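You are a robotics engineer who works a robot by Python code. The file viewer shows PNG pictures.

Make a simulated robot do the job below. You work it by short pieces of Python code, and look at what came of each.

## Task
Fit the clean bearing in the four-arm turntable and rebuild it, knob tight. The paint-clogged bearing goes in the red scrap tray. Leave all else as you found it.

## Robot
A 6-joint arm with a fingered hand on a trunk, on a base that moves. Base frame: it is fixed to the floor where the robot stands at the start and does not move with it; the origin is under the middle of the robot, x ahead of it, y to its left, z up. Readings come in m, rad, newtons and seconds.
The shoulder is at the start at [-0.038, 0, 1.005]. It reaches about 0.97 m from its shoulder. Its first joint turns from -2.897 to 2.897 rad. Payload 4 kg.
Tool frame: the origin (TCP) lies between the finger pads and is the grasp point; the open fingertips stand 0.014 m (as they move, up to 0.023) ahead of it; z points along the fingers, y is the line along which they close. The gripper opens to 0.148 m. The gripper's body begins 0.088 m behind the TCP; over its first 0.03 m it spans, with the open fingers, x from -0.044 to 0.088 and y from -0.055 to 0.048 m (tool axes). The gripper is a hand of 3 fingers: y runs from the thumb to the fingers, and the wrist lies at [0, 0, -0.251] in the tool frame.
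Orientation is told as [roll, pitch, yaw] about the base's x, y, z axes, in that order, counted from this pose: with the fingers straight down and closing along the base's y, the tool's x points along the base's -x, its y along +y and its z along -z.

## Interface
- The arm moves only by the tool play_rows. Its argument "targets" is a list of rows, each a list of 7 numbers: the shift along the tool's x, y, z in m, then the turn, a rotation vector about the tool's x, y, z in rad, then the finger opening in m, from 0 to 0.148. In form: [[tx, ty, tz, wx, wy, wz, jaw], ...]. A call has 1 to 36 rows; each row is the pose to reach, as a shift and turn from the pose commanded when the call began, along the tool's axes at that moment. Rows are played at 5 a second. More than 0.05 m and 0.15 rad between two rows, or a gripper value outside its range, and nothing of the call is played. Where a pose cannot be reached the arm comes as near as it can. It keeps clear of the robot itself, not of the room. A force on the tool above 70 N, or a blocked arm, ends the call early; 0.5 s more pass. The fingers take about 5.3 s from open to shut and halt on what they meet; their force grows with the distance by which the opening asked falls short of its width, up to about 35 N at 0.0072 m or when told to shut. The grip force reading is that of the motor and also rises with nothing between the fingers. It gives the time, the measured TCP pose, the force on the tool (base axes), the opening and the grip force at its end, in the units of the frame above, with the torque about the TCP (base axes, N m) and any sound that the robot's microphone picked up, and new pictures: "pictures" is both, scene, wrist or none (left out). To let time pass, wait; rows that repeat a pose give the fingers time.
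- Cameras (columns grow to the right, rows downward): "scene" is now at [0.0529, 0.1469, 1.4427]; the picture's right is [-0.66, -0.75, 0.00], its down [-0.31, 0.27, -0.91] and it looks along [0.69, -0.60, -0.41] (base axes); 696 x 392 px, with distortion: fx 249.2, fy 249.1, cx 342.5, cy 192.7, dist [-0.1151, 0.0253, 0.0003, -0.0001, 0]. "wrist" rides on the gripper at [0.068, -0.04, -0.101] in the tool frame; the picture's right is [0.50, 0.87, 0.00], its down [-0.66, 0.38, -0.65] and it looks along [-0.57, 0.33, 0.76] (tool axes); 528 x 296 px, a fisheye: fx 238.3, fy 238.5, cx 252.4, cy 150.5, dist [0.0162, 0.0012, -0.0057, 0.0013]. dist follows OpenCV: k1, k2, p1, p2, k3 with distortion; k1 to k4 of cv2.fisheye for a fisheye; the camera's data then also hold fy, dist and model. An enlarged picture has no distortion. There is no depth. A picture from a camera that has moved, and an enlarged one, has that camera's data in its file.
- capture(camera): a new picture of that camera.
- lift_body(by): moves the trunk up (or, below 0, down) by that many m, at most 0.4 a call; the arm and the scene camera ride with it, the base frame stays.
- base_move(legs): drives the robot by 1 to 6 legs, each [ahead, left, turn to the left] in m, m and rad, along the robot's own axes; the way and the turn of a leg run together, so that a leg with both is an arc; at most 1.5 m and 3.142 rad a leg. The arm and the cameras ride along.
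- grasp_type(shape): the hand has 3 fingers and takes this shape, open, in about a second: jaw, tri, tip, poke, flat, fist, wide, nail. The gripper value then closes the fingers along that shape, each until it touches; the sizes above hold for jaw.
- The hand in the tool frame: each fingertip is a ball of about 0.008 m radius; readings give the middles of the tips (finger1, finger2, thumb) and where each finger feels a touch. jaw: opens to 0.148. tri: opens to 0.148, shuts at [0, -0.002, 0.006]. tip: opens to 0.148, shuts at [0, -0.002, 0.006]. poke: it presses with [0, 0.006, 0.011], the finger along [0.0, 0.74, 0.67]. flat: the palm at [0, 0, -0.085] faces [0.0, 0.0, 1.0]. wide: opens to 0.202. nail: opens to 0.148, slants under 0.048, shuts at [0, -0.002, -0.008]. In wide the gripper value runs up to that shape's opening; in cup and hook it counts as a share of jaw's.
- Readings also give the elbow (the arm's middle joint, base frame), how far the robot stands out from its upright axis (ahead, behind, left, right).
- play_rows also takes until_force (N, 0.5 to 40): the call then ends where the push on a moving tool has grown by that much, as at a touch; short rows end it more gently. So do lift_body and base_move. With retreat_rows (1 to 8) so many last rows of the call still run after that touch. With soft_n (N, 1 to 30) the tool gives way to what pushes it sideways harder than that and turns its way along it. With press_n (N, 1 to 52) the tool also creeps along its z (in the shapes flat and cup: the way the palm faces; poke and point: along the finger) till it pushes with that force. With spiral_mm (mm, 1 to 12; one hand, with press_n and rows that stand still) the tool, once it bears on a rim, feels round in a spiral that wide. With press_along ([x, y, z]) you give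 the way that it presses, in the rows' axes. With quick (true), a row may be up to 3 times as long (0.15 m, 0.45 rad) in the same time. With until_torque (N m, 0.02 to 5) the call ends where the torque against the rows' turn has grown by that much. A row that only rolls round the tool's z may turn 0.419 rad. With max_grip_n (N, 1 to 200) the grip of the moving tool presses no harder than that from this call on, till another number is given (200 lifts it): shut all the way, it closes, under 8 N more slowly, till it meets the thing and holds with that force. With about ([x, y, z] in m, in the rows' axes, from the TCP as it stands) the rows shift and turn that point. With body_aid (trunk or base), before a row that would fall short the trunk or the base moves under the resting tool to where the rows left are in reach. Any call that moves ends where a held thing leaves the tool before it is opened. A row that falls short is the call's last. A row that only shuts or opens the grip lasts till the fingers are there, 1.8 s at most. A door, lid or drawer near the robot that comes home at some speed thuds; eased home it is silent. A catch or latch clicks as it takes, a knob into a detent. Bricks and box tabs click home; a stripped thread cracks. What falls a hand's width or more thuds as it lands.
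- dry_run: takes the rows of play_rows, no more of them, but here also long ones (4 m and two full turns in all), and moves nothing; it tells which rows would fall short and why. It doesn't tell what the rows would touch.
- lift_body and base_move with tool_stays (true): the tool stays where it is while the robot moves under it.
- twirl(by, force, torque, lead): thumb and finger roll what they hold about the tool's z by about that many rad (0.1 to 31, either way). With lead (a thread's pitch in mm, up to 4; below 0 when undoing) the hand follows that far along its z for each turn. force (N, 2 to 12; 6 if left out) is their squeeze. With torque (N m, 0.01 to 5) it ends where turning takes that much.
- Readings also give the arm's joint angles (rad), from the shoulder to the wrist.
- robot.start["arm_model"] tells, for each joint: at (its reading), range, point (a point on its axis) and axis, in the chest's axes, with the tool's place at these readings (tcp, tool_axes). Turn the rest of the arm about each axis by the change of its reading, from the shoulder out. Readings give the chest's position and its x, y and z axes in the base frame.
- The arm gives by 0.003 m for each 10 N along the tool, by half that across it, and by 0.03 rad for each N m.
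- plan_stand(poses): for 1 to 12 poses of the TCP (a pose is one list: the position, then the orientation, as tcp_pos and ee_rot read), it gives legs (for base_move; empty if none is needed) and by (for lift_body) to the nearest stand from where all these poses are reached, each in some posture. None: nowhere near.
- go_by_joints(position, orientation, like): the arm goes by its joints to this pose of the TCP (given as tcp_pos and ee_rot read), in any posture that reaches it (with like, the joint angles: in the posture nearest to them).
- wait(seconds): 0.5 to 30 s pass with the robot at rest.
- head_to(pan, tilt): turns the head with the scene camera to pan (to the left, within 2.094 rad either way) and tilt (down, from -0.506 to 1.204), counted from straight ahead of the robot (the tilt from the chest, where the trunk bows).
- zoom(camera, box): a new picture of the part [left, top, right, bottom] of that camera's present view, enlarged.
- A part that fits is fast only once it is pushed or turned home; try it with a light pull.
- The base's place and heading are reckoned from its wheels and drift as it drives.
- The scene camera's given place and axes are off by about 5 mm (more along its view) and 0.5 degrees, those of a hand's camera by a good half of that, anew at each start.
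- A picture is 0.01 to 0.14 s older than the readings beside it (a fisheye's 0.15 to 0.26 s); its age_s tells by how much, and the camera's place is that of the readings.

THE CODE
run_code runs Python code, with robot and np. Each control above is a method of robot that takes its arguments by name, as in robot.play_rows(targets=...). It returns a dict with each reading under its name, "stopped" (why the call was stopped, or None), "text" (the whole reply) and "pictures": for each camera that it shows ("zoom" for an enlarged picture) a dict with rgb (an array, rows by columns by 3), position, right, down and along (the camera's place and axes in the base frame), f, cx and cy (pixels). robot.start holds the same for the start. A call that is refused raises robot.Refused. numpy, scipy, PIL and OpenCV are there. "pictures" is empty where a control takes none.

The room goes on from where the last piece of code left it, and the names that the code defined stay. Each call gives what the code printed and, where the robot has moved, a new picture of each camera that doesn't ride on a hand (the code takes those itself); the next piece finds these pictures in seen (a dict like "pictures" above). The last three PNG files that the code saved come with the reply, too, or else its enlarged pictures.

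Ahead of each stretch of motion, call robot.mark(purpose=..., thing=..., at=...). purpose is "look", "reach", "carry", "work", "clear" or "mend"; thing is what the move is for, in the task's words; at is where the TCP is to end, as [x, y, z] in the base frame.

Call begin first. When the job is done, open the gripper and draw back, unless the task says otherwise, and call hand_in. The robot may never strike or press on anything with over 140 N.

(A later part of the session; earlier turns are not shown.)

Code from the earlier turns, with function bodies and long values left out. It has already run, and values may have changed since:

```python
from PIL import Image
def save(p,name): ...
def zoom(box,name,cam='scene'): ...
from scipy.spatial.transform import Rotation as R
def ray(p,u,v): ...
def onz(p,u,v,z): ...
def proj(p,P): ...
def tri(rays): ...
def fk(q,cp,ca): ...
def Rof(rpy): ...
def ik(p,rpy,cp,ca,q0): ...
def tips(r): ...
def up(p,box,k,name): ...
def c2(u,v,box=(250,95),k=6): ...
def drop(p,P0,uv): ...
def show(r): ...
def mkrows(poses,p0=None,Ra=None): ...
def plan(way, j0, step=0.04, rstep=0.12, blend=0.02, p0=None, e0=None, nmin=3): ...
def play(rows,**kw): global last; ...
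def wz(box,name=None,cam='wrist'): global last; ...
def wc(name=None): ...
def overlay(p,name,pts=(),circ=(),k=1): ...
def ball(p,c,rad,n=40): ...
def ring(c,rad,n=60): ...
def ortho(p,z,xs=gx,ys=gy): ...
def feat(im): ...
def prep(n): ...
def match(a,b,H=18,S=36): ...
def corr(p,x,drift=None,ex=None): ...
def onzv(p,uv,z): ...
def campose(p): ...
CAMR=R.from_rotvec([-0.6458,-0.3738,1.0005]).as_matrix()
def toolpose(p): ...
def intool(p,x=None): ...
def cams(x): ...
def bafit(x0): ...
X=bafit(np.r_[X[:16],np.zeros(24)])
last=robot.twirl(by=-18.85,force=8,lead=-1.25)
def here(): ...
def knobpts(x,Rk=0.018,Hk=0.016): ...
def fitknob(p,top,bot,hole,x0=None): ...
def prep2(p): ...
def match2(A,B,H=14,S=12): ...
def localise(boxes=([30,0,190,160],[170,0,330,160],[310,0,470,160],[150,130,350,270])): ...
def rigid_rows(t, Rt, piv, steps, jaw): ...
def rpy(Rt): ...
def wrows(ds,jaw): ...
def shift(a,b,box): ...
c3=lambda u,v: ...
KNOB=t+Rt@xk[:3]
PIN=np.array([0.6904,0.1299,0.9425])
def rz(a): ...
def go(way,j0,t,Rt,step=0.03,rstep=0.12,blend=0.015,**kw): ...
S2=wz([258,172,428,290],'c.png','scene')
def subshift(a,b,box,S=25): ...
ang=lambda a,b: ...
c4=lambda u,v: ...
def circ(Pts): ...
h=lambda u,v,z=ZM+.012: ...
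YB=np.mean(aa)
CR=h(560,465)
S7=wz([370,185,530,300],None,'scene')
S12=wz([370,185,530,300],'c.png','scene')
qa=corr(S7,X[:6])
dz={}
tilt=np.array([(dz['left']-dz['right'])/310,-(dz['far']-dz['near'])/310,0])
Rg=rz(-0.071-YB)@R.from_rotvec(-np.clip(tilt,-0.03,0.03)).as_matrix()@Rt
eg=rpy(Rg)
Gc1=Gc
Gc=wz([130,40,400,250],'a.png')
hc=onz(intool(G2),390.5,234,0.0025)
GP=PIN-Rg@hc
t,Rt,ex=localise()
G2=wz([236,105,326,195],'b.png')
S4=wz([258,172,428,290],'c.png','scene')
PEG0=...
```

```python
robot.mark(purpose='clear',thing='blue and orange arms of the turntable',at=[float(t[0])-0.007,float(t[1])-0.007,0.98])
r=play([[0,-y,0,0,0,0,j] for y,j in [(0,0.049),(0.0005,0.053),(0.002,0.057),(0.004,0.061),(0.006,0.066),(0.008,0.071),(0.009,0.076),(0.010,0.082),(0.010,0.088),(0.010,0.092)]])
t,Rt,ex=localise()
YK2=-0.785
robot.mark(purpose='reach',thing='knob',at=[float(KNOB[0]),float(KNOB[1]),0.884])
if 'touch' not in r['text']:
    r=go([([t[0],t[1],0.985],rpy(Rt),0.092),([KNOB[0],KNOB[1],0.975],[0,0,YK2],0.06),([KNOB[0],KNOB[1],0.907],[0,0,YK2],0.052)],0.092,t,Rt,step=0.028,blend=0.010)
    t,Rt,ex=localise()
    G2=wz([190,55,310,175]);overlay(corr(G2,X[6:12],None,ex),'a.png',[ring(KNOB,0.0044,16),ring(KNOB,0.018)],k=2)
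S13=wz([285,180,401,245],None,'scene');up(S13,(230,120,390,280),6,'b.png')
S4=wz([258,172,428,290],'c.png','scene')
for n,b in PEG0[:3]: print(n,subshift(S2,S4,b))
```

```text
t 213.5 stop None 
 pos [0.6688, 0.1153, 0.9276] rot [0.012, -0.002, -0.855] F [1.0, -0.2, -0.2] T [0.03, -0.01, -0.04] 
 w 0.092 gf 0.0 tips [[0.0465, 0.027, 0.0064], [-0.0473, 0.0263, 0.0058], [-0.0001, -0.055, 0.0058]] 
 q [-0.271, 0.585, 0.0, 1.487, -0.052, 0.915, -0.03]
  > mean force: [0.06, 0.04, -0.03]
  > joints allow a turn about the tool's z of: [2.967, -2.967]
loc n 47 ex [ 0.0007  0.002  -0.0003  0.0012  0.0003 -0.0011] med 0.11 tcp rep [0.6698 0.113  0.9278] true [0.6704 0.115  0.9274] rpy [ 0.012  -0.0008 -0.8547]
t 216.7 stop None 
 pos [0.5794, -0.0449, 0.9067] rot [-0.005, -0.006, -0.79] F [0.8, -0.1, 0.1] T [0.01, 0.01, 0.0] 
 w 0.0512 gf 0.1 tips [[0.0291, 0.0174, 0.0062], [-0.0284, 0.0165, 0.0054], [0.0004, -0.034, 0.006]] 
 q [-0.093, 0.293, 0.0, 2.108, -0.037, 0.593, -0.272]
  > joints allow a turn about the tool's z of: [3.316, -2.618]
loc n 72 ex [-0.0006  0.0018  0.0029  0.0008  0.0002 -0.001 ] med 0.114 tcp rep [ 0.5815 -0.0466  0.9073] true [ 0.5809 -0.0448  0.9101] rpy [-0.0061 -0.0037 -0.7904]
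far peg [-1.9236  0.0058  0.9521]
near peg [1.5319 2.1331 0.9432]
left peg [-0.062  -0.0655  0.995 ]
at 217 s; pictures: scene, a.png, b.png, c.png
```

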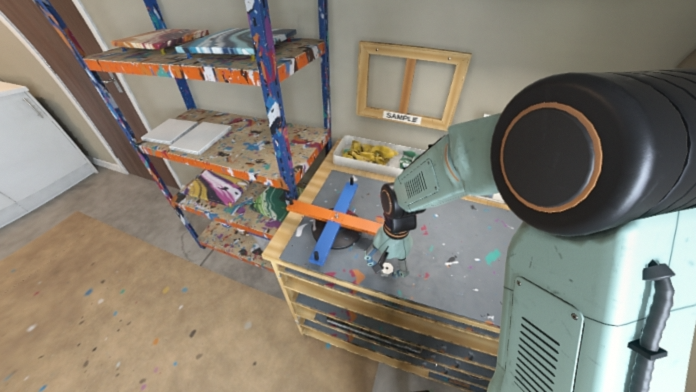

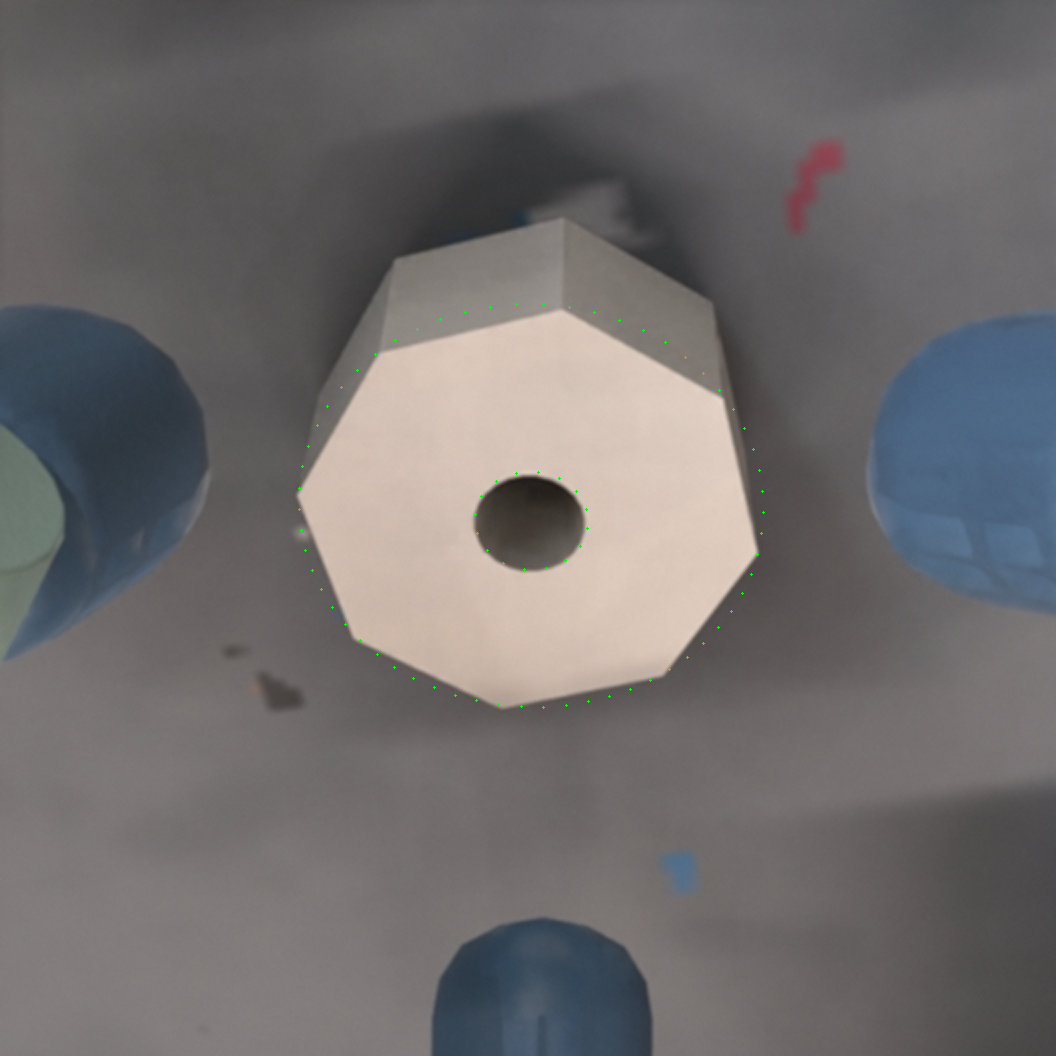

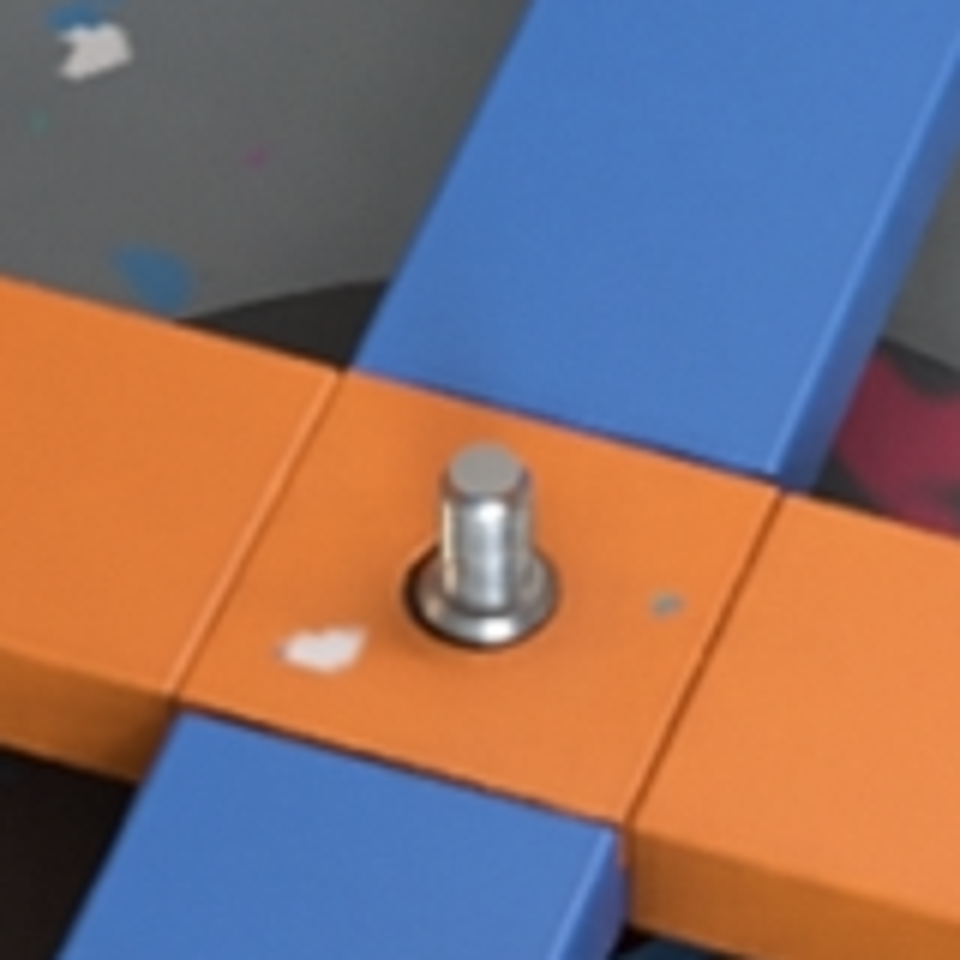

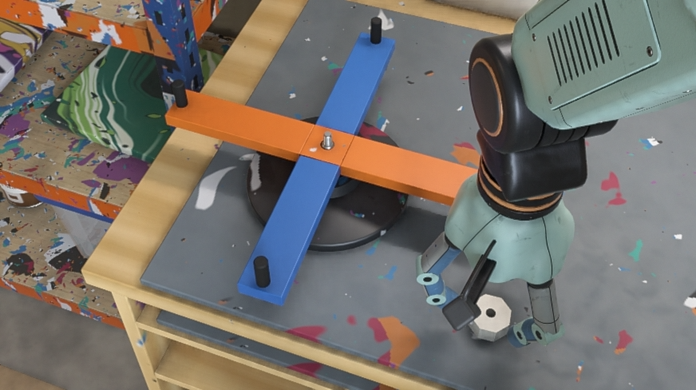

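```python
t[2]=0.908
r=play(mkrows([(np.r_[KNOB[:2],z],[0,0,YK2],j) for z,j in [(0.904,0.052),(0.896,0.049),(0.889,0.046),(0.8855,0.043),(0.8847,0.043)]],t,Rt))
t,Rt,ex=localise()
d=np.r_[KNOB[:2],0.884]-t;print(d)
if np.abs(d).max()<0.004:
    rows=wrows([d*0.8]*3,0.02);rows[0][6]=0.043
    r=play(rows,max_grip_n=10)
    t,Rt,ex=localise()
Gk=wz([206,90,296,180],'a.png')
```

```text
t 217.9 stop None 
 pos [0.5784, -0.0469, 0.8843] rot [-0.002, 0.001, -0.779] F [0.6, -0.4, 0.2] T [-0.04, 0.03, 0.03] 
 w 0.0438 gf 0.0 tips [[0.0255, 0.0146, 0.0064], [-0.0244, 0.0155, 0.0062], [-0.0001, -0.0291, 0.0052]] 
 q [-0.082, 0.339, 0.0, 2.129, -0.021, 0.524, -0.304]
  > joints allow a turn about the tool's z of: [3.316, -2.618]
loc n 42 ex [ 0.0007  0.0017  0.0016 -0.0001 -0.0013 -0.0005] med 0.127 tcp rep [ 0.5773 -0.0492  0.8829] true [ 0.5781 -0.0475  0.8846] rpy [ 0.0009  0.0028 -0.7813]
[ 0.0019  0.0015 -0.0006]
t 218.9 stop None 
 pos [0.5784, -0.0481, 0.8844] rot [0.0, 0.001, -0.779] F [0.3, 0.7, -0.2] T [0.0, 0.02, 0.0] 
 w 0.0335 gf 10.0 tips [[0.0188, 0.0106, 0.005], [-0.0186, 0.0115, 0.0049], [0.0001, -0.0235, 0.0052]] 
 q [-0.082, 0.342, 0.0, 2.124, -0.021, 0.527, -0.305]
  > mean force: [-0.01, 0.11, -0.09]
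  > touch: [[0.0151, 0.0074, 0.0046], [-0.0145, 0.0072, 0.005], [0.0, -0.0165, 0.0047]]
  > joints allow a turn about the tool's z of: [3.316, -2.618]
loc n 48 ex [-0.0003  0.0014 -0.0011 -0.     -0.0012 -0.0008] med 0.168 tcp rep [ 0.5805 -0.0483  0.8846] true [ 0.5803 -0.0469  0.8836] rpy [ 0.0004  0.0029 -0.7815]
at 219 s; pictures: scene, a.png
```

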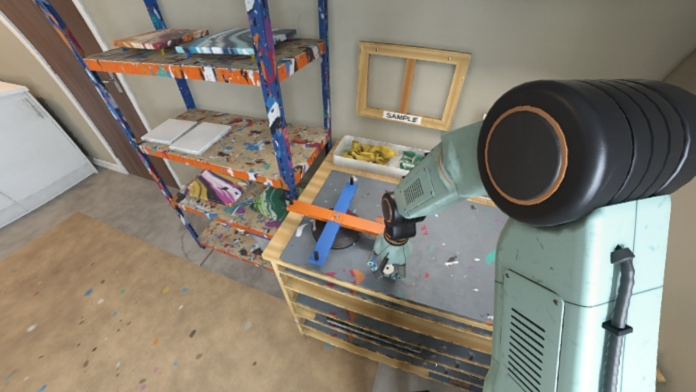

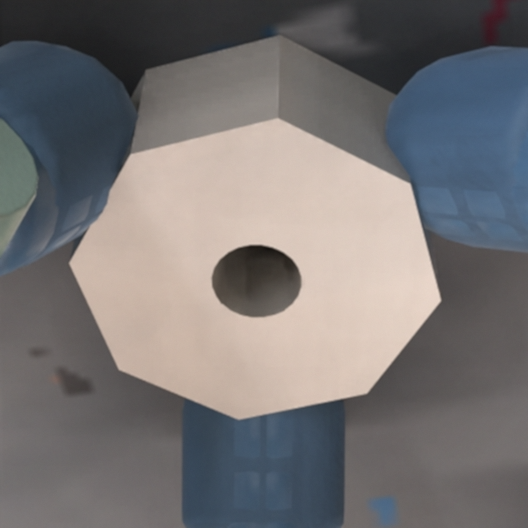

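```python
robot.mark(purpose='carry',thing='knob',at=[PIN[0],PIN[1],0.947])
YS=0.9
r=go([([t[0],t[1],0.93],[0,0,YK2],0.02),([t[0]+0.005,t[1]+0.01,0.985],[0,0,YK2+0.25],0.02),([PIN[0],PIN[1],0.985],[0,0,YS-0.05],0.02),([PIN[0],PIN[1],0.968],[0,0,YS],0.02)],0.02,t,Rt,step=0.028,rstep=0.135,blend=0.012)
t,Rt,ex=localise()
G2=wz([206,90,296,180],'a.png');print(subshift(Gk,G2,(200,235,315,325)))
S13=wz([285,170,401,235],'b.png','scene')
```

```text
t 222.8 stop None 
 pos [0.6885, 0.1304, 0.9708] rot [-0.005, 0.001, 0.9] F [0.4, -0.6, -0.5] T [-0.02, 0.01, 0.06] 
 w 0.033 gf 10.1 tips [[0.0194, 0.01, 0.0056], [-0.0193, 0.0096, 0.0059], [0.0001, -0.0235, 0.0052]] 
 q [-0.274, 0.6, 0.0, 1.323, -0.052, 1.072, -1.787]
  > touch: [[0.0154, 0.006, 0.0045], [-0.0144, 0.0058, 0.0048], [-0.0002, -0.0185, 0.0055]]
  > joints allow a turn about the tool's z of: [4.712, -1.222]
loc n 35 ex [ 0.0005 -0.0025  0.0005 -0.0005 -0.0013 -0.0063] med 0.103 tcp rep [0.6883 0.1316 0.969 ] true [0.6894 0.129  0.9695] rpy [-0.0054 -0.0002  0.8951]
[-6.4406 -1.5414  0.9793]
at 223 s; pictures: scene, a.png, b.png
```

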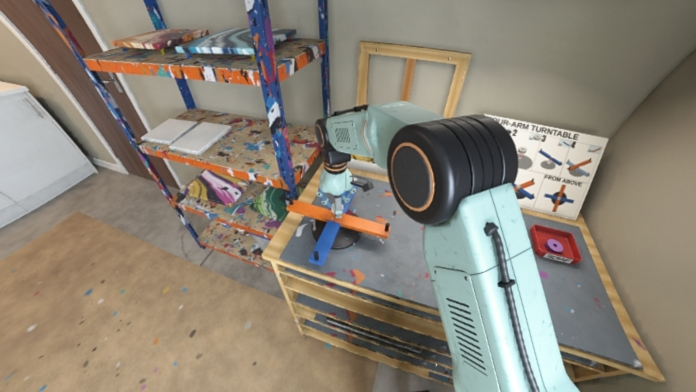

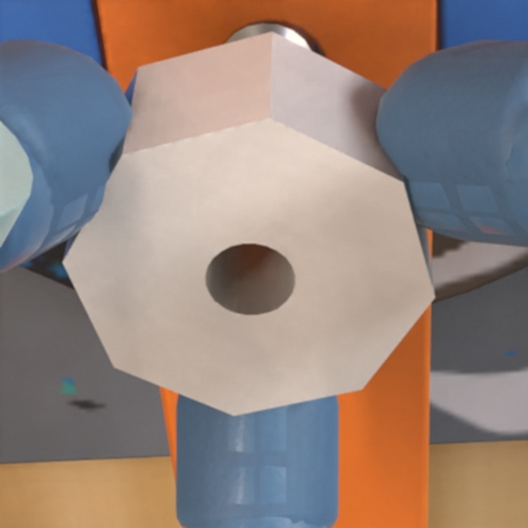

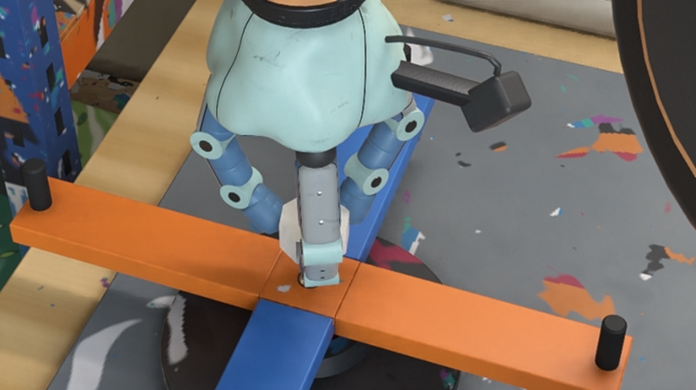

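```python
xk=fitknob(G2,dict(enumerate([(270,117),(404,181),(435,297),(362,389),(234,416),(114,368),(63,262),(123,154)])),{0:(272,32),7:(138,68)},(250,279))
T,B,Rm=knobpts(xk);kb=B.mean(0);print('bottom',t+Rt@kb,'axis',-Rt@Rm[:,2])
Rg=Rof([0,0,YS]);KP=PIN-Rg@kb;print(KP)
r=play(mkrows([(np.r_[KP[:2],KP[2]+z],[0,0,YS],0.02) for z in (0.010,0.006,0.004,0.0035)],t,Rt))
t,Rt,ex=localise();print('bottom',t+Rt@kb)
G3=wz([206,90,296,180],'a.png');print(subshift(G2,G3,(195,235,310,325)))
```

```text
knob top in tool [-0.0002 -0.0018 -0.0027] tilt [-0.0101 -0.009 ] ang -0.42348429378117525 rms 0.303584228412924
bottom [0.691  0.1282 0.9563] axis [-0.0021 -0.0102  0.9999]
[0.6889 0.1306 0.9558]
t 223.9 stop None 
 pos [0.689, 0.1321, 0.9592] rot [0.0, -0.006, 0.902] F [-1.3, 0.6, -0.6] T [0.01, 0.01, 0.03] 
 w 0.033 gf 9.7 tips [[0.0194, 0.01, 0.0056], [-0.0193, 0.0096, 0.0059], [0.0001, -0.0235, 0.0052]] 
 q [-0.274, 0.613, 0.0, 1.328, -0.044, 1.049, -1.792]
  > touch: [[0.0148, 0.0058, 0.0038], [-0.0148, 0.0056, 0.005], [0.0007, -0.018, 0.0057]]
  > joints allow a turn about the tool's z of: [4.712, -1.222]
loc n 29 ex [-0.0001 -0.0015  0.0001 -0.0003  0.0002  0.0002] med 0.052 tcp rep [0.6889 0.1328 0.9596] true [0.6888 0.1312 0.9597] rpy [ 0.0023 -0.0048  0.9005]
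bottom [0.6904 0.1306 0.9464]
[-0.0027  0.0165  0.999 ]
at 224 s; pictures: scene, a.png
```

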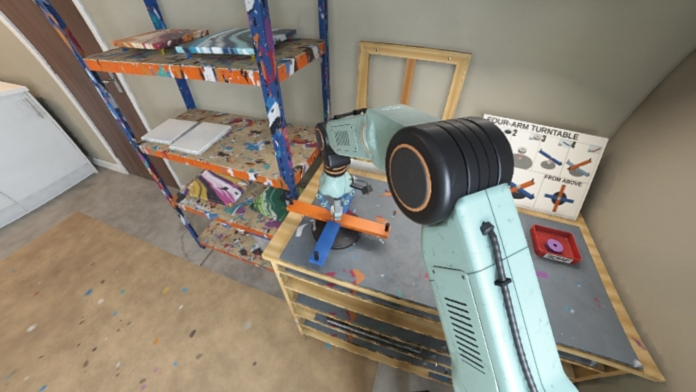

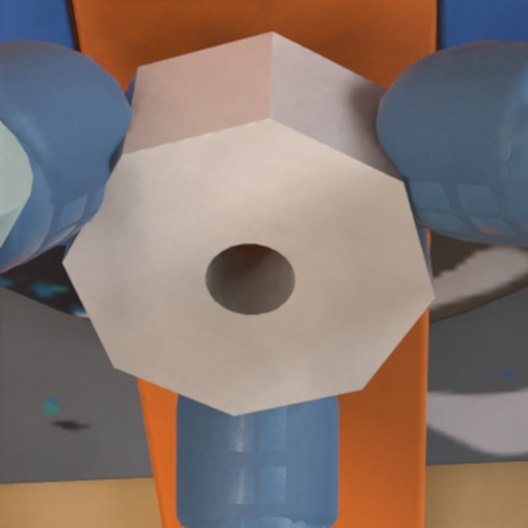

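```python
r=play(wrows([(0,-0.0005,-z) for z in (0.002,0.004,0.006,0.009,0.012,0.014,0.016,0.018)],0.02),until_force=3)
t,Rt,ex=localise();print('bottom',t+Rt@kb)
G3=wz([206,90,296,180],'a.png');print(subshift(G2,G3,(195,235,310,325)))
S13=wz([285,180,401,245],'b.png','scene')
```

```text
t 225.2 stop stopped in row 4: the force on the tool changed by as much as was asked; the commanded pose now lies on the row's line, as far along as the tool got 
 pos [0.6887, 0.1316, 0.9547] rot [0.0, -0.006, 0.902] F [-0.8, 0.7, -0.3] T [-0.02, -0.02, -0.01] 
 w 0.0336 gf 10.3 tips [[0.0194, 0.01, 0.0056], [-0.0193, 0.0096, 0.0059], [0.0001, -0.0235, 0.0052]] 
 q [-0.274, 0.618, 0.0, 1.333, -0.045, 1.04, -1.791]
  > touch: [[0.0147, 0.0055, 0.0053], [-0.0143, 0.0052, 0.0053], [0.0, -0.0175, 0.0056]]
  > joints allow a turn about the tool's z of: [4.712, -1.222]
  > stopped in row 4: the force on the tool changed by as much as was asked; the commanded pose now lies on the row's line, as far along as the tool got
loc n 30 ex [ 0.0009 -0.0002 -0.0007  0.0005  0.0001 -0.0002] med 0.079 tcp rep [0.6885 0.1317 0.9557] true [0.6894 0.1315 0.955 ] rpy [ 0.0001 -0.0038  0.9005]
bottom [0.691  0.1308 0.9417]
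[-1.7718 -0.7474  0.995 ]
at 225 s; pictures: scene, a.png, b.png
```

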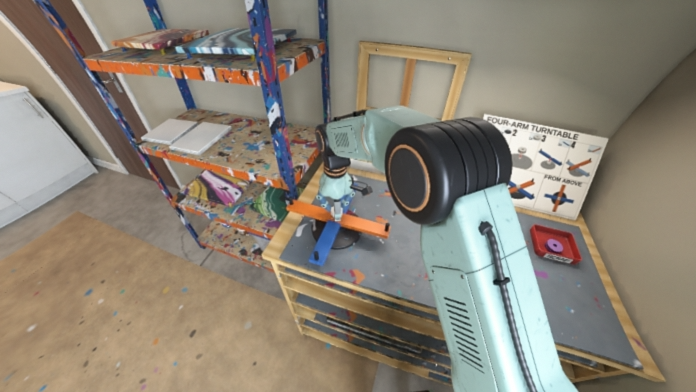

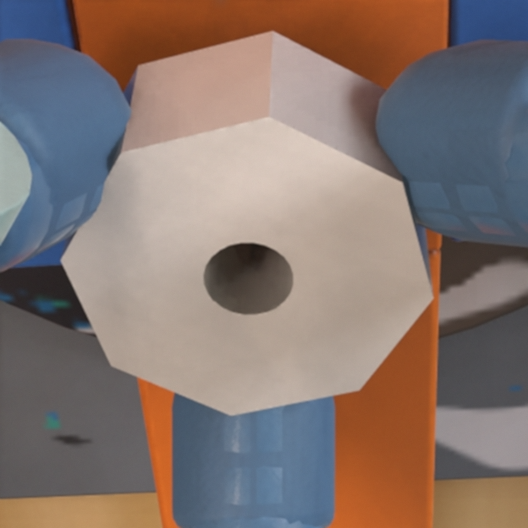

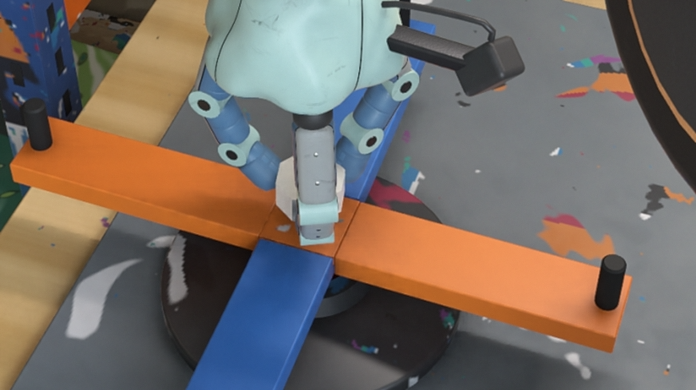

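```python
q=corr(G2,X[6:12],None,np.array([0.0005,-0.0025,0.0005,-0.0005,-0.0013,-0.0063]))
overlay(q,'a.png',[ring(np.r_[PIN[:2],0.9262],0.006,40)],k=4);Image.open('a.png').crop((760,0,1460,400)).save('a.png')
qs=corr(S13,X[:6]);dk=Rt@(CAMR[:,0]*-0.00015)
overlay(qs,'b.png',[t+dk+T@Rt.T,t+dk+B@Rt.T,ring(PIN,0.003,16)],k=8);Image.open('b.png').crop((250*8,140*8,370*8,260*8)).save('b.png')
Gk2=wz([206,90,296,180]);im=np.clip((Gk2['rgb'].astype(float)/255)**0.6*330,0,255).astype('u1');Image.fromarray(im).crop((190,225,310,330)).resize((840,735),Image.BICUBIC).save('c.png')
```

```text
at 225 s; pictures: a.png, b.png, c.png
```

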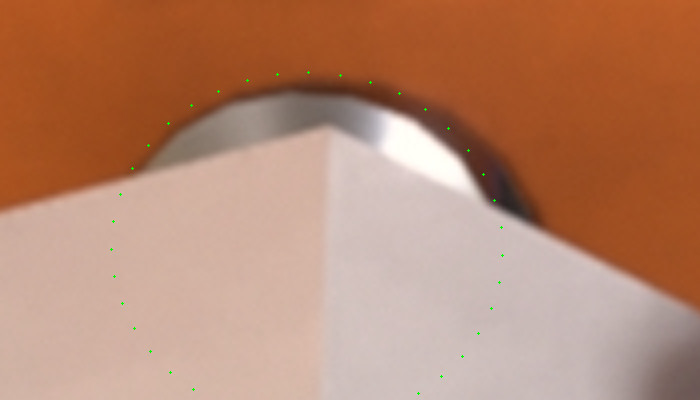

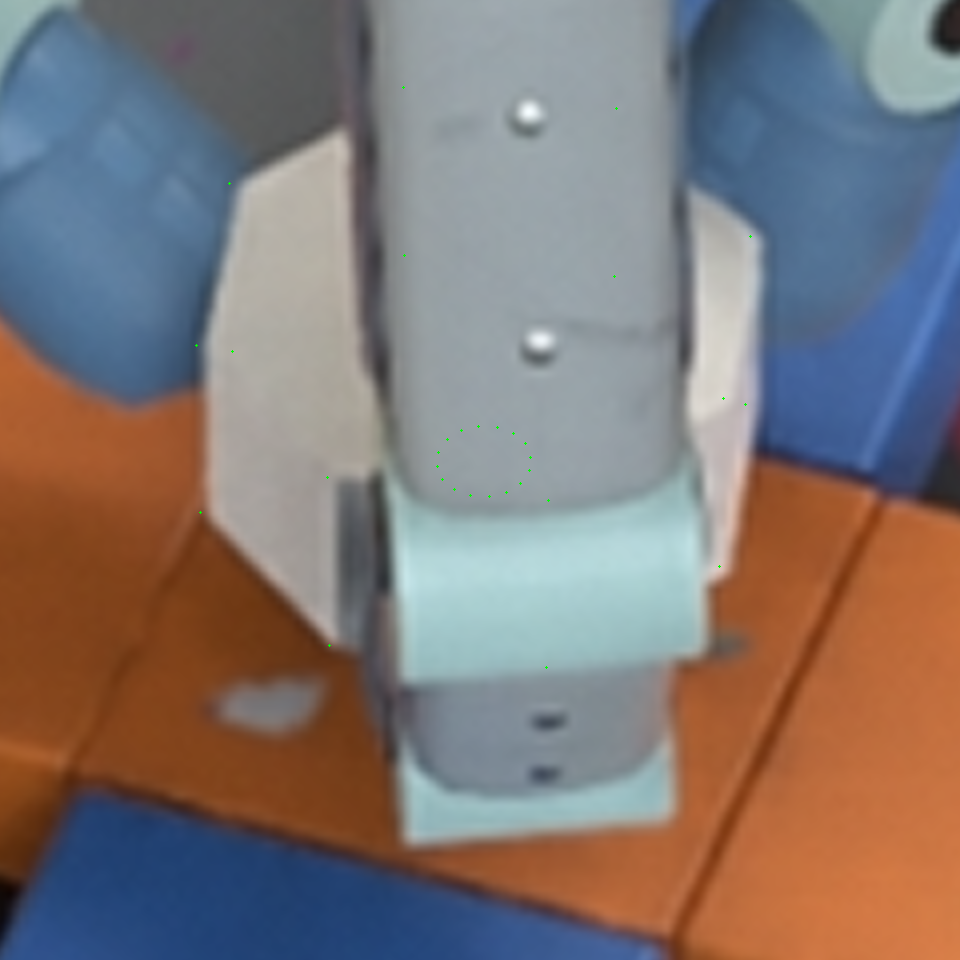

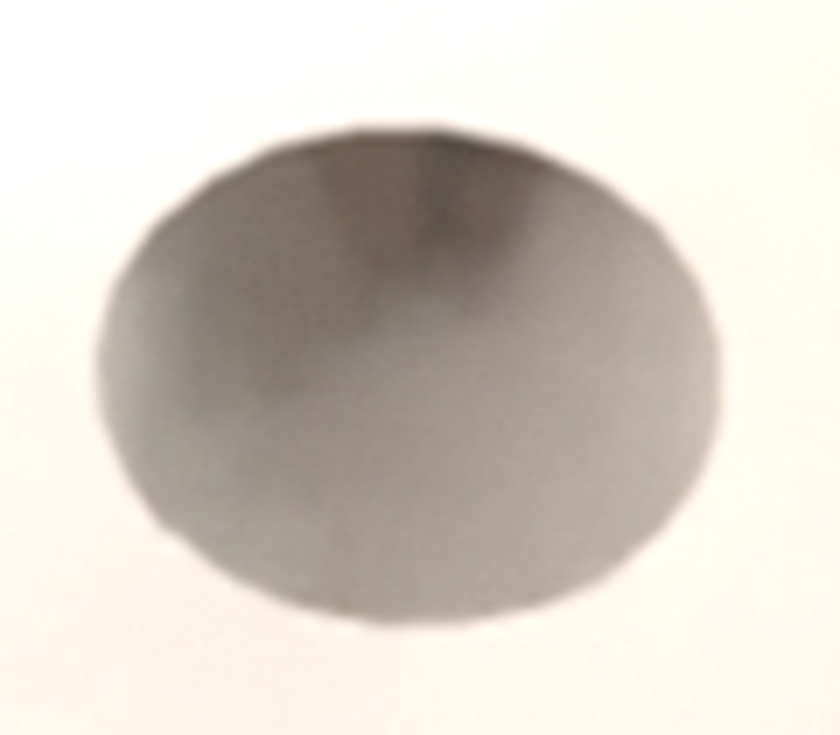

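```python
Rl=Rof(last['ee_rot'])
rows=[[float(x) for x in np.r_[Rl.T@np.array([0,0,-z]),0,0,a,0.02]] for z,a in [(0.001,0.04),(0.002,0.09),(0.004,0.14),(0.006,0.18),(0.008,0.21),(0.010,0.23),(0.012,0.24),(0.0135,0.24)]]
r=play(rows,until_force=5,about=[float(kb[0]),float(kb[1]),0.0])
t,Rt,ex=localise();print('bottom',t+Rt@kb)
G3=wz([206,90,296,180],'a.png');print(subshift(G2,G3,(195,235,310,325)))
S13=wz([285,180,401,245],'b.png','scene')
```

```text
t 227.4 stop stopped in row 8: the force on the tool changed by as much as was asked; the commanded pose now lies on the row's line, as far along as the tool got 
 pos [0.6877, 0.1318, 0.9462] rot [0.003, 0.002, 0.665] F [-0.2, -1.0, 1.4] T [-0.05, -0.02, 0.01] 
 w 0.0339 gf 9.7 tips [[0.0199, 0.01, 0.0043], [-0.0193, 0.0096, 0.0059], [0.0001, -0.0235, 0.0052]] 
 q [-0.272, 0.634, 0.0, 1.332, -0.044, 1.033, -1.557]
  > touch: [[0.0154, 0.0066, 0.0046], [-0.0151, 0.0059, 0.005], [-0.0005, -0.0179, 0.0049]]
  > joints allow a turn about the tool's z of: [4.538, -1.396]
  > stopped in row 8: the force on the tool changed by as much as was asked; the commanded pose now lies on the row's line, as far along as the tool got
loc n 33 ex [ 0.0002 -0.0019  0.0012 -0.0005  0.0002 -0.0006] med 0.086 tcp rep [0.6892 0.1337 0.9445] true [0.6894 0.1318 0.9456] rpy [0.0041 0.0034 0.665 ]
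bottom [0.6907 0.1307 0.9323]
[ 2.8763 -2.4483  0.8966]
at 227 s; pictures: scene, a.png, b.png
```

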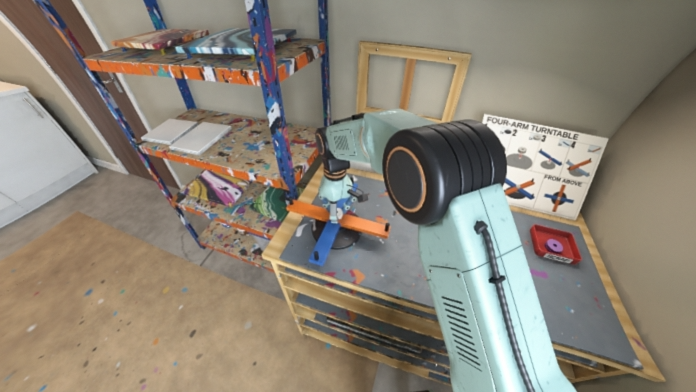

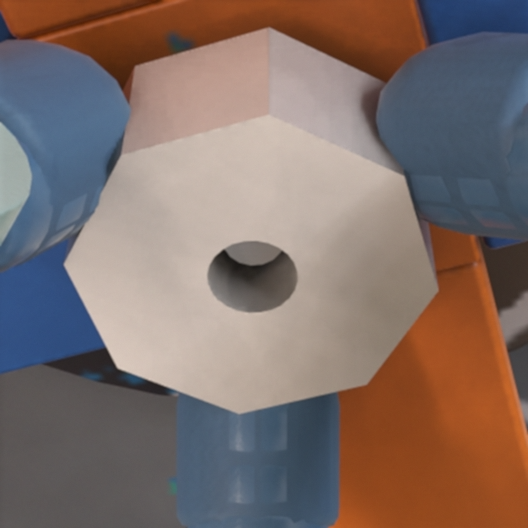

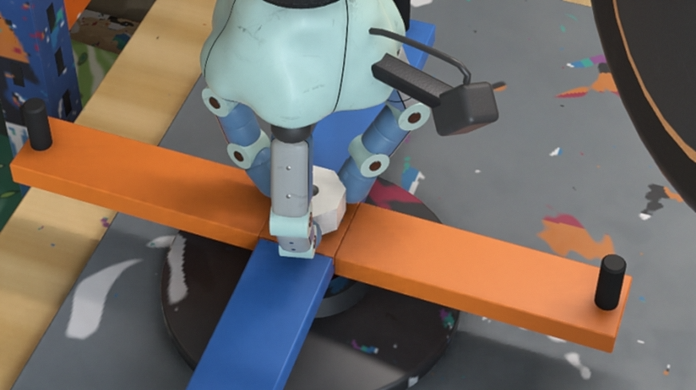

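```python
robot.mark(purpose='work',thing='knob',at=[PIN[0],PIN[1],0.9435])
def stroke(total,about,dz,jaw=0.02,step=0.14,**kw):
    n=int(np.ceil(abs(total)/step))
    rows=[[0,0,dz*k/n,0,0,total*k/n,jaw] for k in range(1,n+1)]
    if about is not None: kw['about']=[float(about[0]),float(about[1]),0.0]
    return play(rows,**kw)
r=stroke(4.3,(0.0001,-0.0016),0.0009,until_torque=0.25)
t,Rt,ex=localise()
G3=wz([206,90,296,180],'a.png');S13=wz([285,180,401,245],'b.png','scene')
```

```text
t 234.0 stop None 
 pos [0.6894, 0.1283, 0.9435] rot [-0.002, -0.003, 2.647] F [-3.6, -0.8, 1.1] T [-0.01, 0.04, 0.05] 
 w 0.0335 gf 10.1 tips [[0.0194, 0.0099, 0.0053], [-0.0198, 0.01, 0.0049], [-0.0005, -0.0239, 0.0034]] 
 q [-0.269, 0.63, 0.0, 1.34, -0.044, 1.026, 2.742]
  > touch: [[0.0151, 0.0057, 0.0046], [-0.0153, 0.0055, 0.005], [0.0002, -0.0178, 0.0039]]
  > joints allow a turn about the tool's z of: [0.175, -5.76]
loc n 0 ex [0. 0. 0. 0. 0. 0.] med 0.0 tcp rep [0.6871 0.1301 0.9453] true [0.6871 0.1301 0.9453] rpy [ 0.     -0.0036  2.6472]
at 234 s; pictures: scene, a.png, b.png
```

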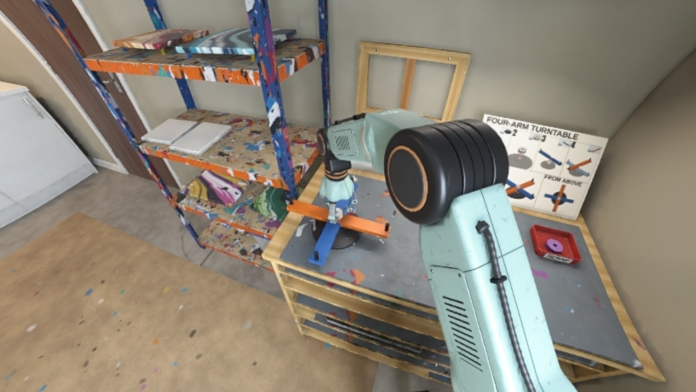

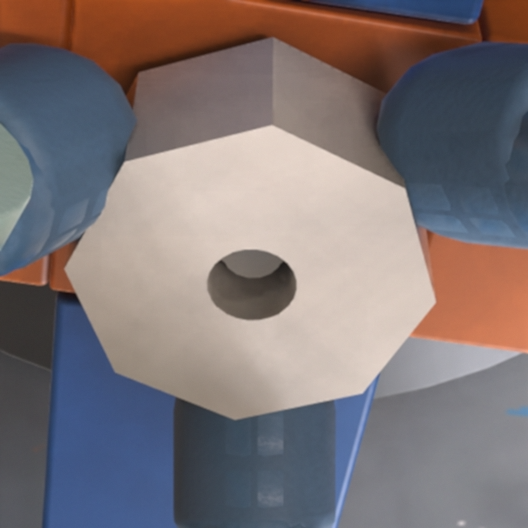

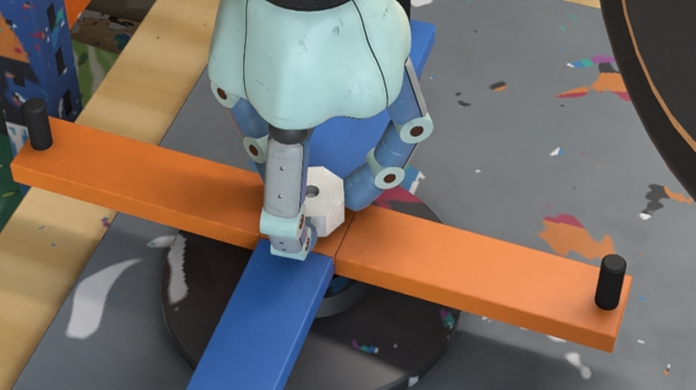

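```python
xk=fitknob(G3,dict(enumerate([(273,125),(405,187),(436,301),(365,392),(236,419),(116,372),(65,269),(125,162)])),{0:(274,37),7:(140,72)},(251.5,284.5))
def unwind(total=5.498,sh=(0,0,0),jaw=0.048):
    n=int(np.ceil(total/0.40))
    return play([[0,0,0,0,0,0,jaw],[*map(float,sh),0,0,-0.1,jaw]]+[[*map(float,sh),0,0,-0.1-(total-0.1)*k/n,jaw] for k in range(1,n+1)])
r=unwind(sh=(xk[0]*0.8,xk[1]*0.8,-0.0003))
t,Rt,ex=localise()
G3=wz([206,90,296,180],'a.png');S13=wz([285,180,401,245],'b.png','scene')
```

```text
knob top in tool [-0.0006 -0.0014 -0.0028] tilt [0.0006 0.0036] ang -0.4245616089116353 rms 0.5697431133082785
t 238.3 stop None 
 pos [0.6887, 0.1315, 0.9448] rot [0.0, -0.003, 1.872] F [0.1, 0.5, 0.1] T [-0.02, 0.0, -0.02] 
 w 0.0486 gf 0.0 tips [[0.0275, 0.0164, 0.0048], [-0.0281, 0.0155, 0.0056], [0.0001, -0.0319, 0.0054]] 
 q [-0.271, 0.634, 0.0, 1.339, -0.044, 1.023, -2.765]
  > joints allow a turn about the tool's z of: [5.76, -0.175]
loc n 10 ex [-0.0004 -0.0016  0.0004 -0.0017  0.0005 -0.0253] med 0.403 tcp rep [0.6886 0.1318 0.9438] true [0.6896 0.1315 0.9441] rpy [0.0035 0.     1.845 ]
at 238 s; pictures: scene, a.png, b.png
```

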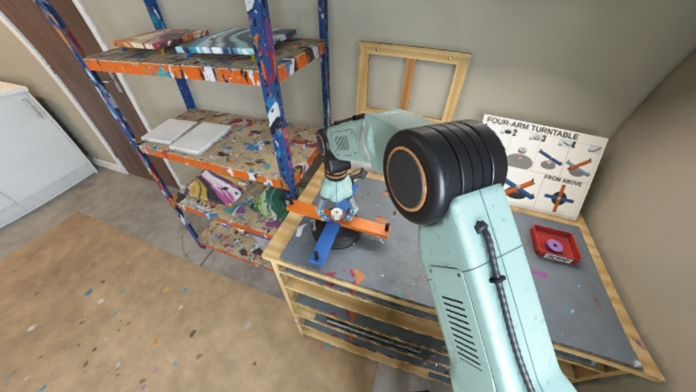

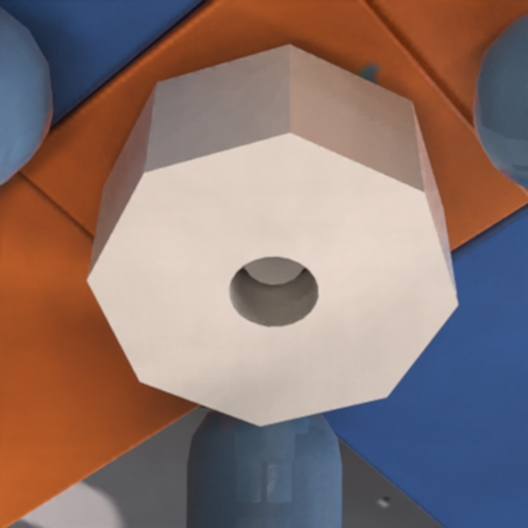

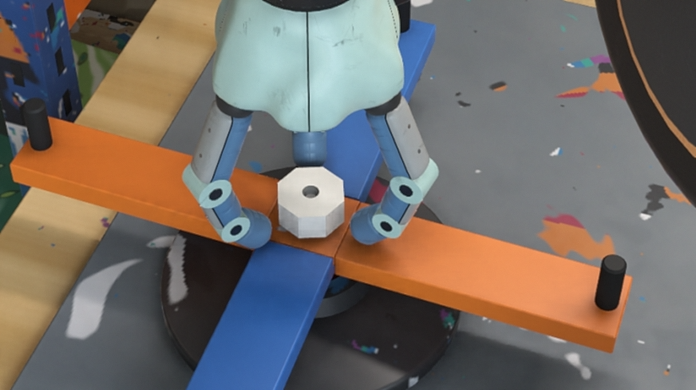

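```python
def turn(total,sh=(0,0),dz=0.0007,step=0.25,**kw):
    r=play([[sh[0],sh[1],0,0,0,0,0.044],[sh[0],sh[1],0,0,0,0,0.02]])
    assert r['gripper_force']>6
    n=int(np.ceil((total-0.12)/step))
    return play([[0,0,dz,0,0,0.12,0.02]]+[[0,0,dz,0,0,0.12+(total-0.12)*k/n,0.02] for k in range(1,n+1)],**kw)
r=turn(5.498,sh=(0.0001,0.0007),until_torque=0.2)
G3=wz([206,90,296,180],'a.png')
if r['stopped'] is None:
    r=unwind(sh=(0,0,-0.0003))
    G3=wz([206,90,296,180],'b.png')
S13=wz([285,180,401,245],'c.png','scene')
```

```text
t 239.9 stop None 
 pos [0.6891, 0.132, 0.9446] rot [-0.001, -0.002, 1.868] F [-0.8, -0.3, -0.5] T [0.03, 0.05, -0.02] 
 w 0.0309 gf 9.9 tips [[0.0202, 0.0106, 0.0053], [-0.0192, 0.0114, 0.0062], [-0.0004, -0.022, 0.005]] 
 q [-0.271, 0.632, 0.0, 1.34, -0.044, 1.021, -2.761]
  > touch: [[0.016, 0.0086, 0.0042], [-0.0156, 0.0069, 0.0059], [-0.0002, -0.0159, 0.0057]]
  > joints allow a turn about the tool's z of: [5.76, -0.175]
t 245.0 stop None 
 pos [0.6876, 0.1298, 0.9442] rot [0.0, 0.0, 2.648] F [0.6, 0.2, 0.1] T [0.01, 0.02, 0.04] 
 w 0.0294 gf 10.2 tips [[0.0189, 0.0109, 0.0063], [-0.0193, 0.0102, 0.0058], [-0.0001, -0.0222, 0.0065]] 
 q [-0.271, 0.63, 0.0, 1.346, -0.047, 1.019, 2.744]
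  > touch: [[0.015, 0.0072, 0.0057], [-0.0153, 0.0055, 0.0065], [0.0001, -0.0167, 0.0057]]
  > joints allow a turn about the tool's z of: [0.175, -5.76]
t 249.5 stop None 
 pos [0.688, 0.13, 0.9449] rot [-0.002, -0.003, 1.868] F [-0.2, 0.0, -0.3] T [0.01, 0.0, 0.0] 
 w 0.0477 gf 0.1 tips [[0.0277, 0.0162, 0.0063], [-0.0283, 0.0161, 0.0057], [-0.0005, -0.0321, 0.0057]] 
 q [-0.272, 0.627, 0.0, 1.347, -0.045, 1.018, -2.761]
  > joints allow a turn about the tool's z of: [5.76, -0.175]
at 249 s; pictures: scene, a.png, b.png, c.png
```

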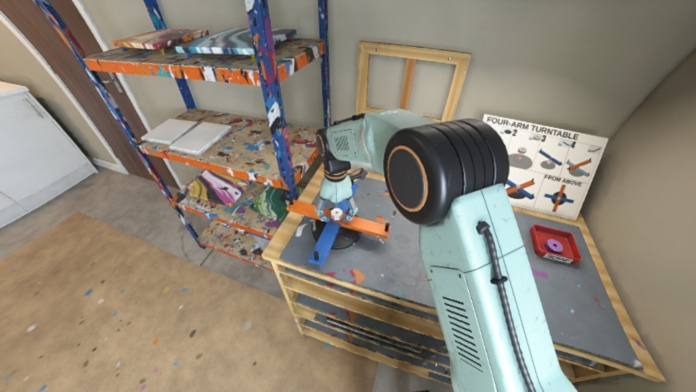

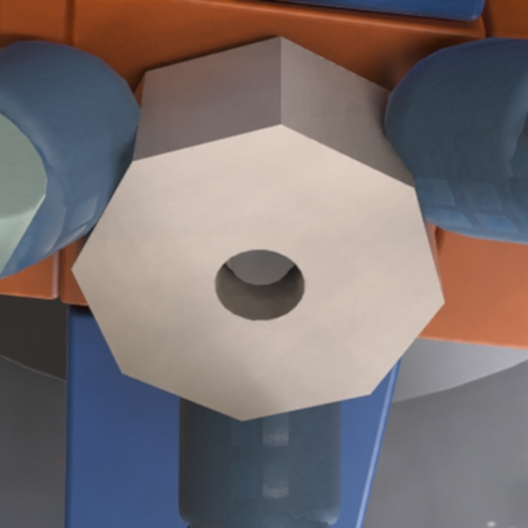

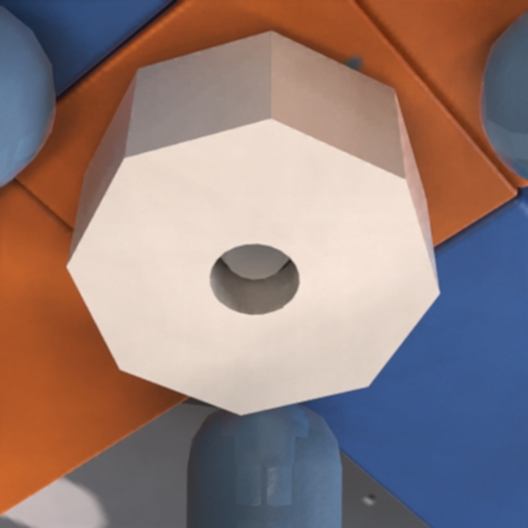

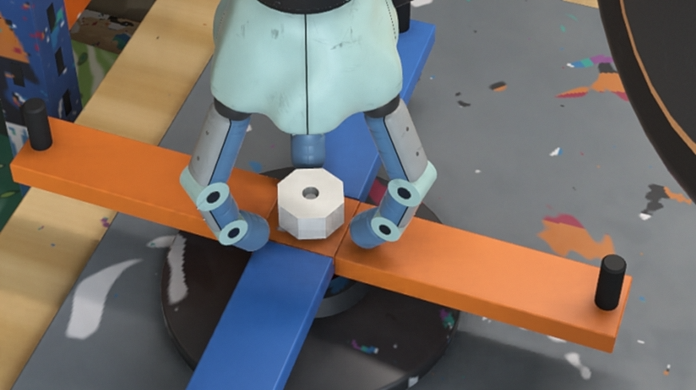

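```python
r=turn(5.498,sh=(-0.0003,-0.0005),until_torque=0.2)
G3=wz([206,90,296,180],'a.png')
if r['stopped'] is None:
    r=unwind(sh=(0,0,0.0))
    G3=wz([206,90,296,180],'b.png')
S13=wz([285,180,401,245],'c.png','scene')
```

```text
t 251.1 stop None 
 pos [0.6886, 0.1318, 0.9436] rot [-0.001, -0.004, 1.865] F [-0.5, 0.0, -2.9] T [0.02, 0.04, -0.02] 
 w 0.0316 gf 9.1 tips [[0.02, 0.0118, 0.0058], [-0.0188, 0.0106, 0.0054], [0.0005, -0.0219, 0.0046]] 
 q [-0.272, 0.63, 0.0, 1.346, -0.045, 1.018, -2.758]
  > touch: [[0.0156, 0.0082, 0.0047], [-0.0151, 0.0066, 0.006], [0.0003, -0.0162, 0.0056]]
  > joints allow a turn about the tool's z of: [5.76, -0.175]
t 256.1 stop None 
 pos [0.6884, 0.1292, 0.9433] rot [0.004, -0.003, 2.647] F [-1.6, -1.8, -1.5] T [-0.04, 0.02, 0.03] 
 w 0.0323 gf 10.0 tips [[0.02, 0.0118, 0.0058], [-0.0188, 0.0106, 0.0054], [0.0001, -0.0228, 0.0055]] 
 q [-0.271, 0.634, 0.0, 1.342, -0.045, 1.025, 2.745]
  > touch: [[0.0165, 0.0074, 0.0053], [-0.0151, 0.0075, 0.0045], [-0.0003, -0.0174, 0.0051]]
  > joints allow a turn about the tool's z of: [0.175, -5.76]
t 261.0 stop None 
 pos [0.6882, 0.1321, 0.9434] rot [0.005, -0.003, 1.861] F [-0.3, -1.3, 0.5] T [-0.03, 0.01, 0.0] 
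 w 0.0488 gf 0.1 tips [[0.0272, 0.0157, 0.0059], [-0.0284, 0.0164, 0.0059], [0.0003, -0.0314, 0.0061]] 
 q [-0.271, 0.634, 0.0, 1.337, -0.042, 1.028, -2.756]
  > joints allow a turn about the tool's z of: [5.76, -0.175]
at 261 s; pictures: scene, a.png, b.png, c.png
```

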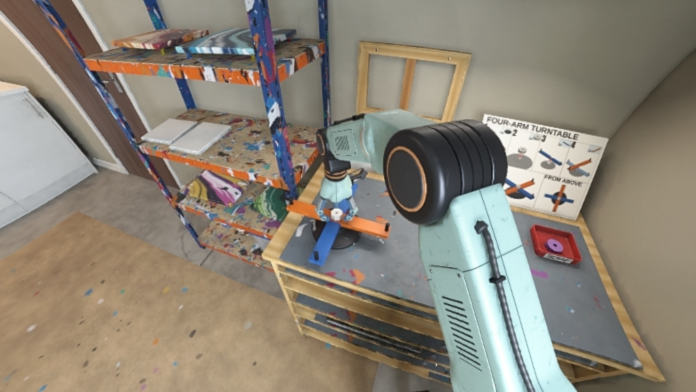

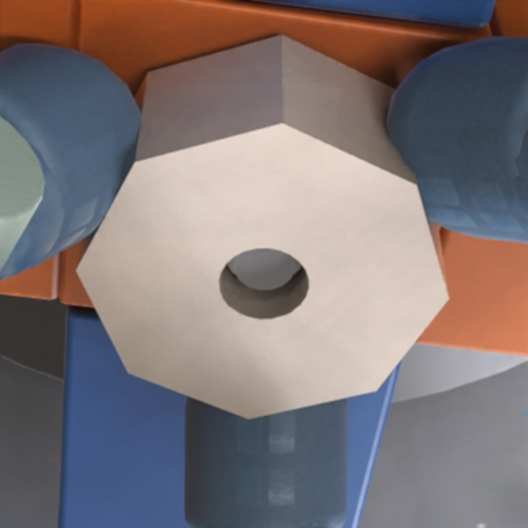

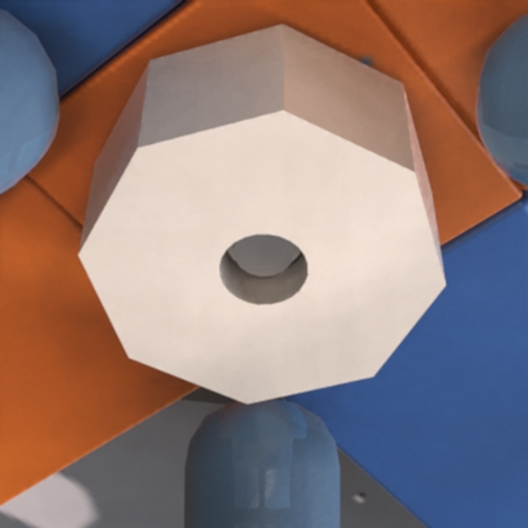

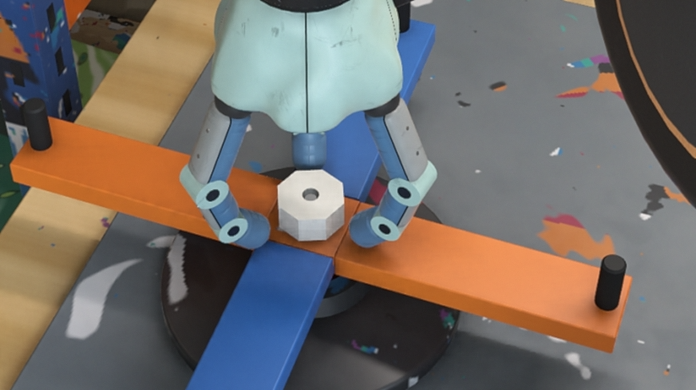

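```python
r=play([[0.0003,-0.0002,0,0,0,0,0.044],[0.0003,-0.0002,0,0,0,0,0.02],[0.0003,-0.0002,0,0,0,0,0.02]],max_grip_n=35)
Gt0=wz([206,90,296,180],'a.png')
if r['gripper_force']>12:
    angs=list(np.arange(0.15,2.26,0.15))+list(np.arange(2.35,4.4,0.1))
    r=play([[0,0,0.0005*min(1,a/3),0,0,float(a),0.02] for a in angs[:36]],until_torque=0.28)
G3=wz([206,90,296,180],'b.png');S14=wz([285,180,401,245],'c.png','scene')
```

```text
t 262.6 stop None 
 pos [0.6885, 0.1295, 0.9432] rot [0.005, -0.003, 1.861] F [-0.2, -0.5, -0.4] T [0.0, 0.01, 0.03] 
 w 0.0351 gf 35.6 tips [[0.0175, 0.0111, 0.0036], [-0.0184, 0.0116, 0.0039], [0.0, -0.0207, 0.0041]] 
 q [-0.269, 0.634, 0.0, 1.34, -0.04, 1.025, -2.758]
  > mean force: [-0.8, 0.11, -0.05]
  > touch: [[0.0141, 0.0078, 0.004], [-0.0151, 0.0088, 0.0043], [0.0002, -0.0178, 0.004]]
  > joints allow a turn about the tool's z of: [5.76, -0.175]
t 270.0 stop stopped in row 30: the torque grew by the amount asked; the commanded pose is now the measured one 
 pos [0.6908, 0.1298, 0.9432] rot [0.0, -0.002, -1.784] F [0.8, -1.4, -0.5] T [0.0, 0.02, 0.29] 
 w 0.0352 gf 35.0 tips [[0.0178, 0.0095, 0.0041], [-0.0159, 0.0109, 0.0034], [-0.0001, -0.0211, 0.0039]] 
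 q [-0.269, 0.637, 0.0, 1.335, -0.047, 1.025, 0.892]
  > touch: [[0.0149, 0.0062, 0.0029], [-0.0139, 0.008, 0.0036], [0.0015, -0.0179, 0.0046]]
  > joints allow a turn about the tool's z of: [2.094, -3.84]
  > stopped in row 30: the torque grew by the amount asked; the commanded pose is now the measured one
at 270 s; pictures: scene, a.png, b.png, c.png
```

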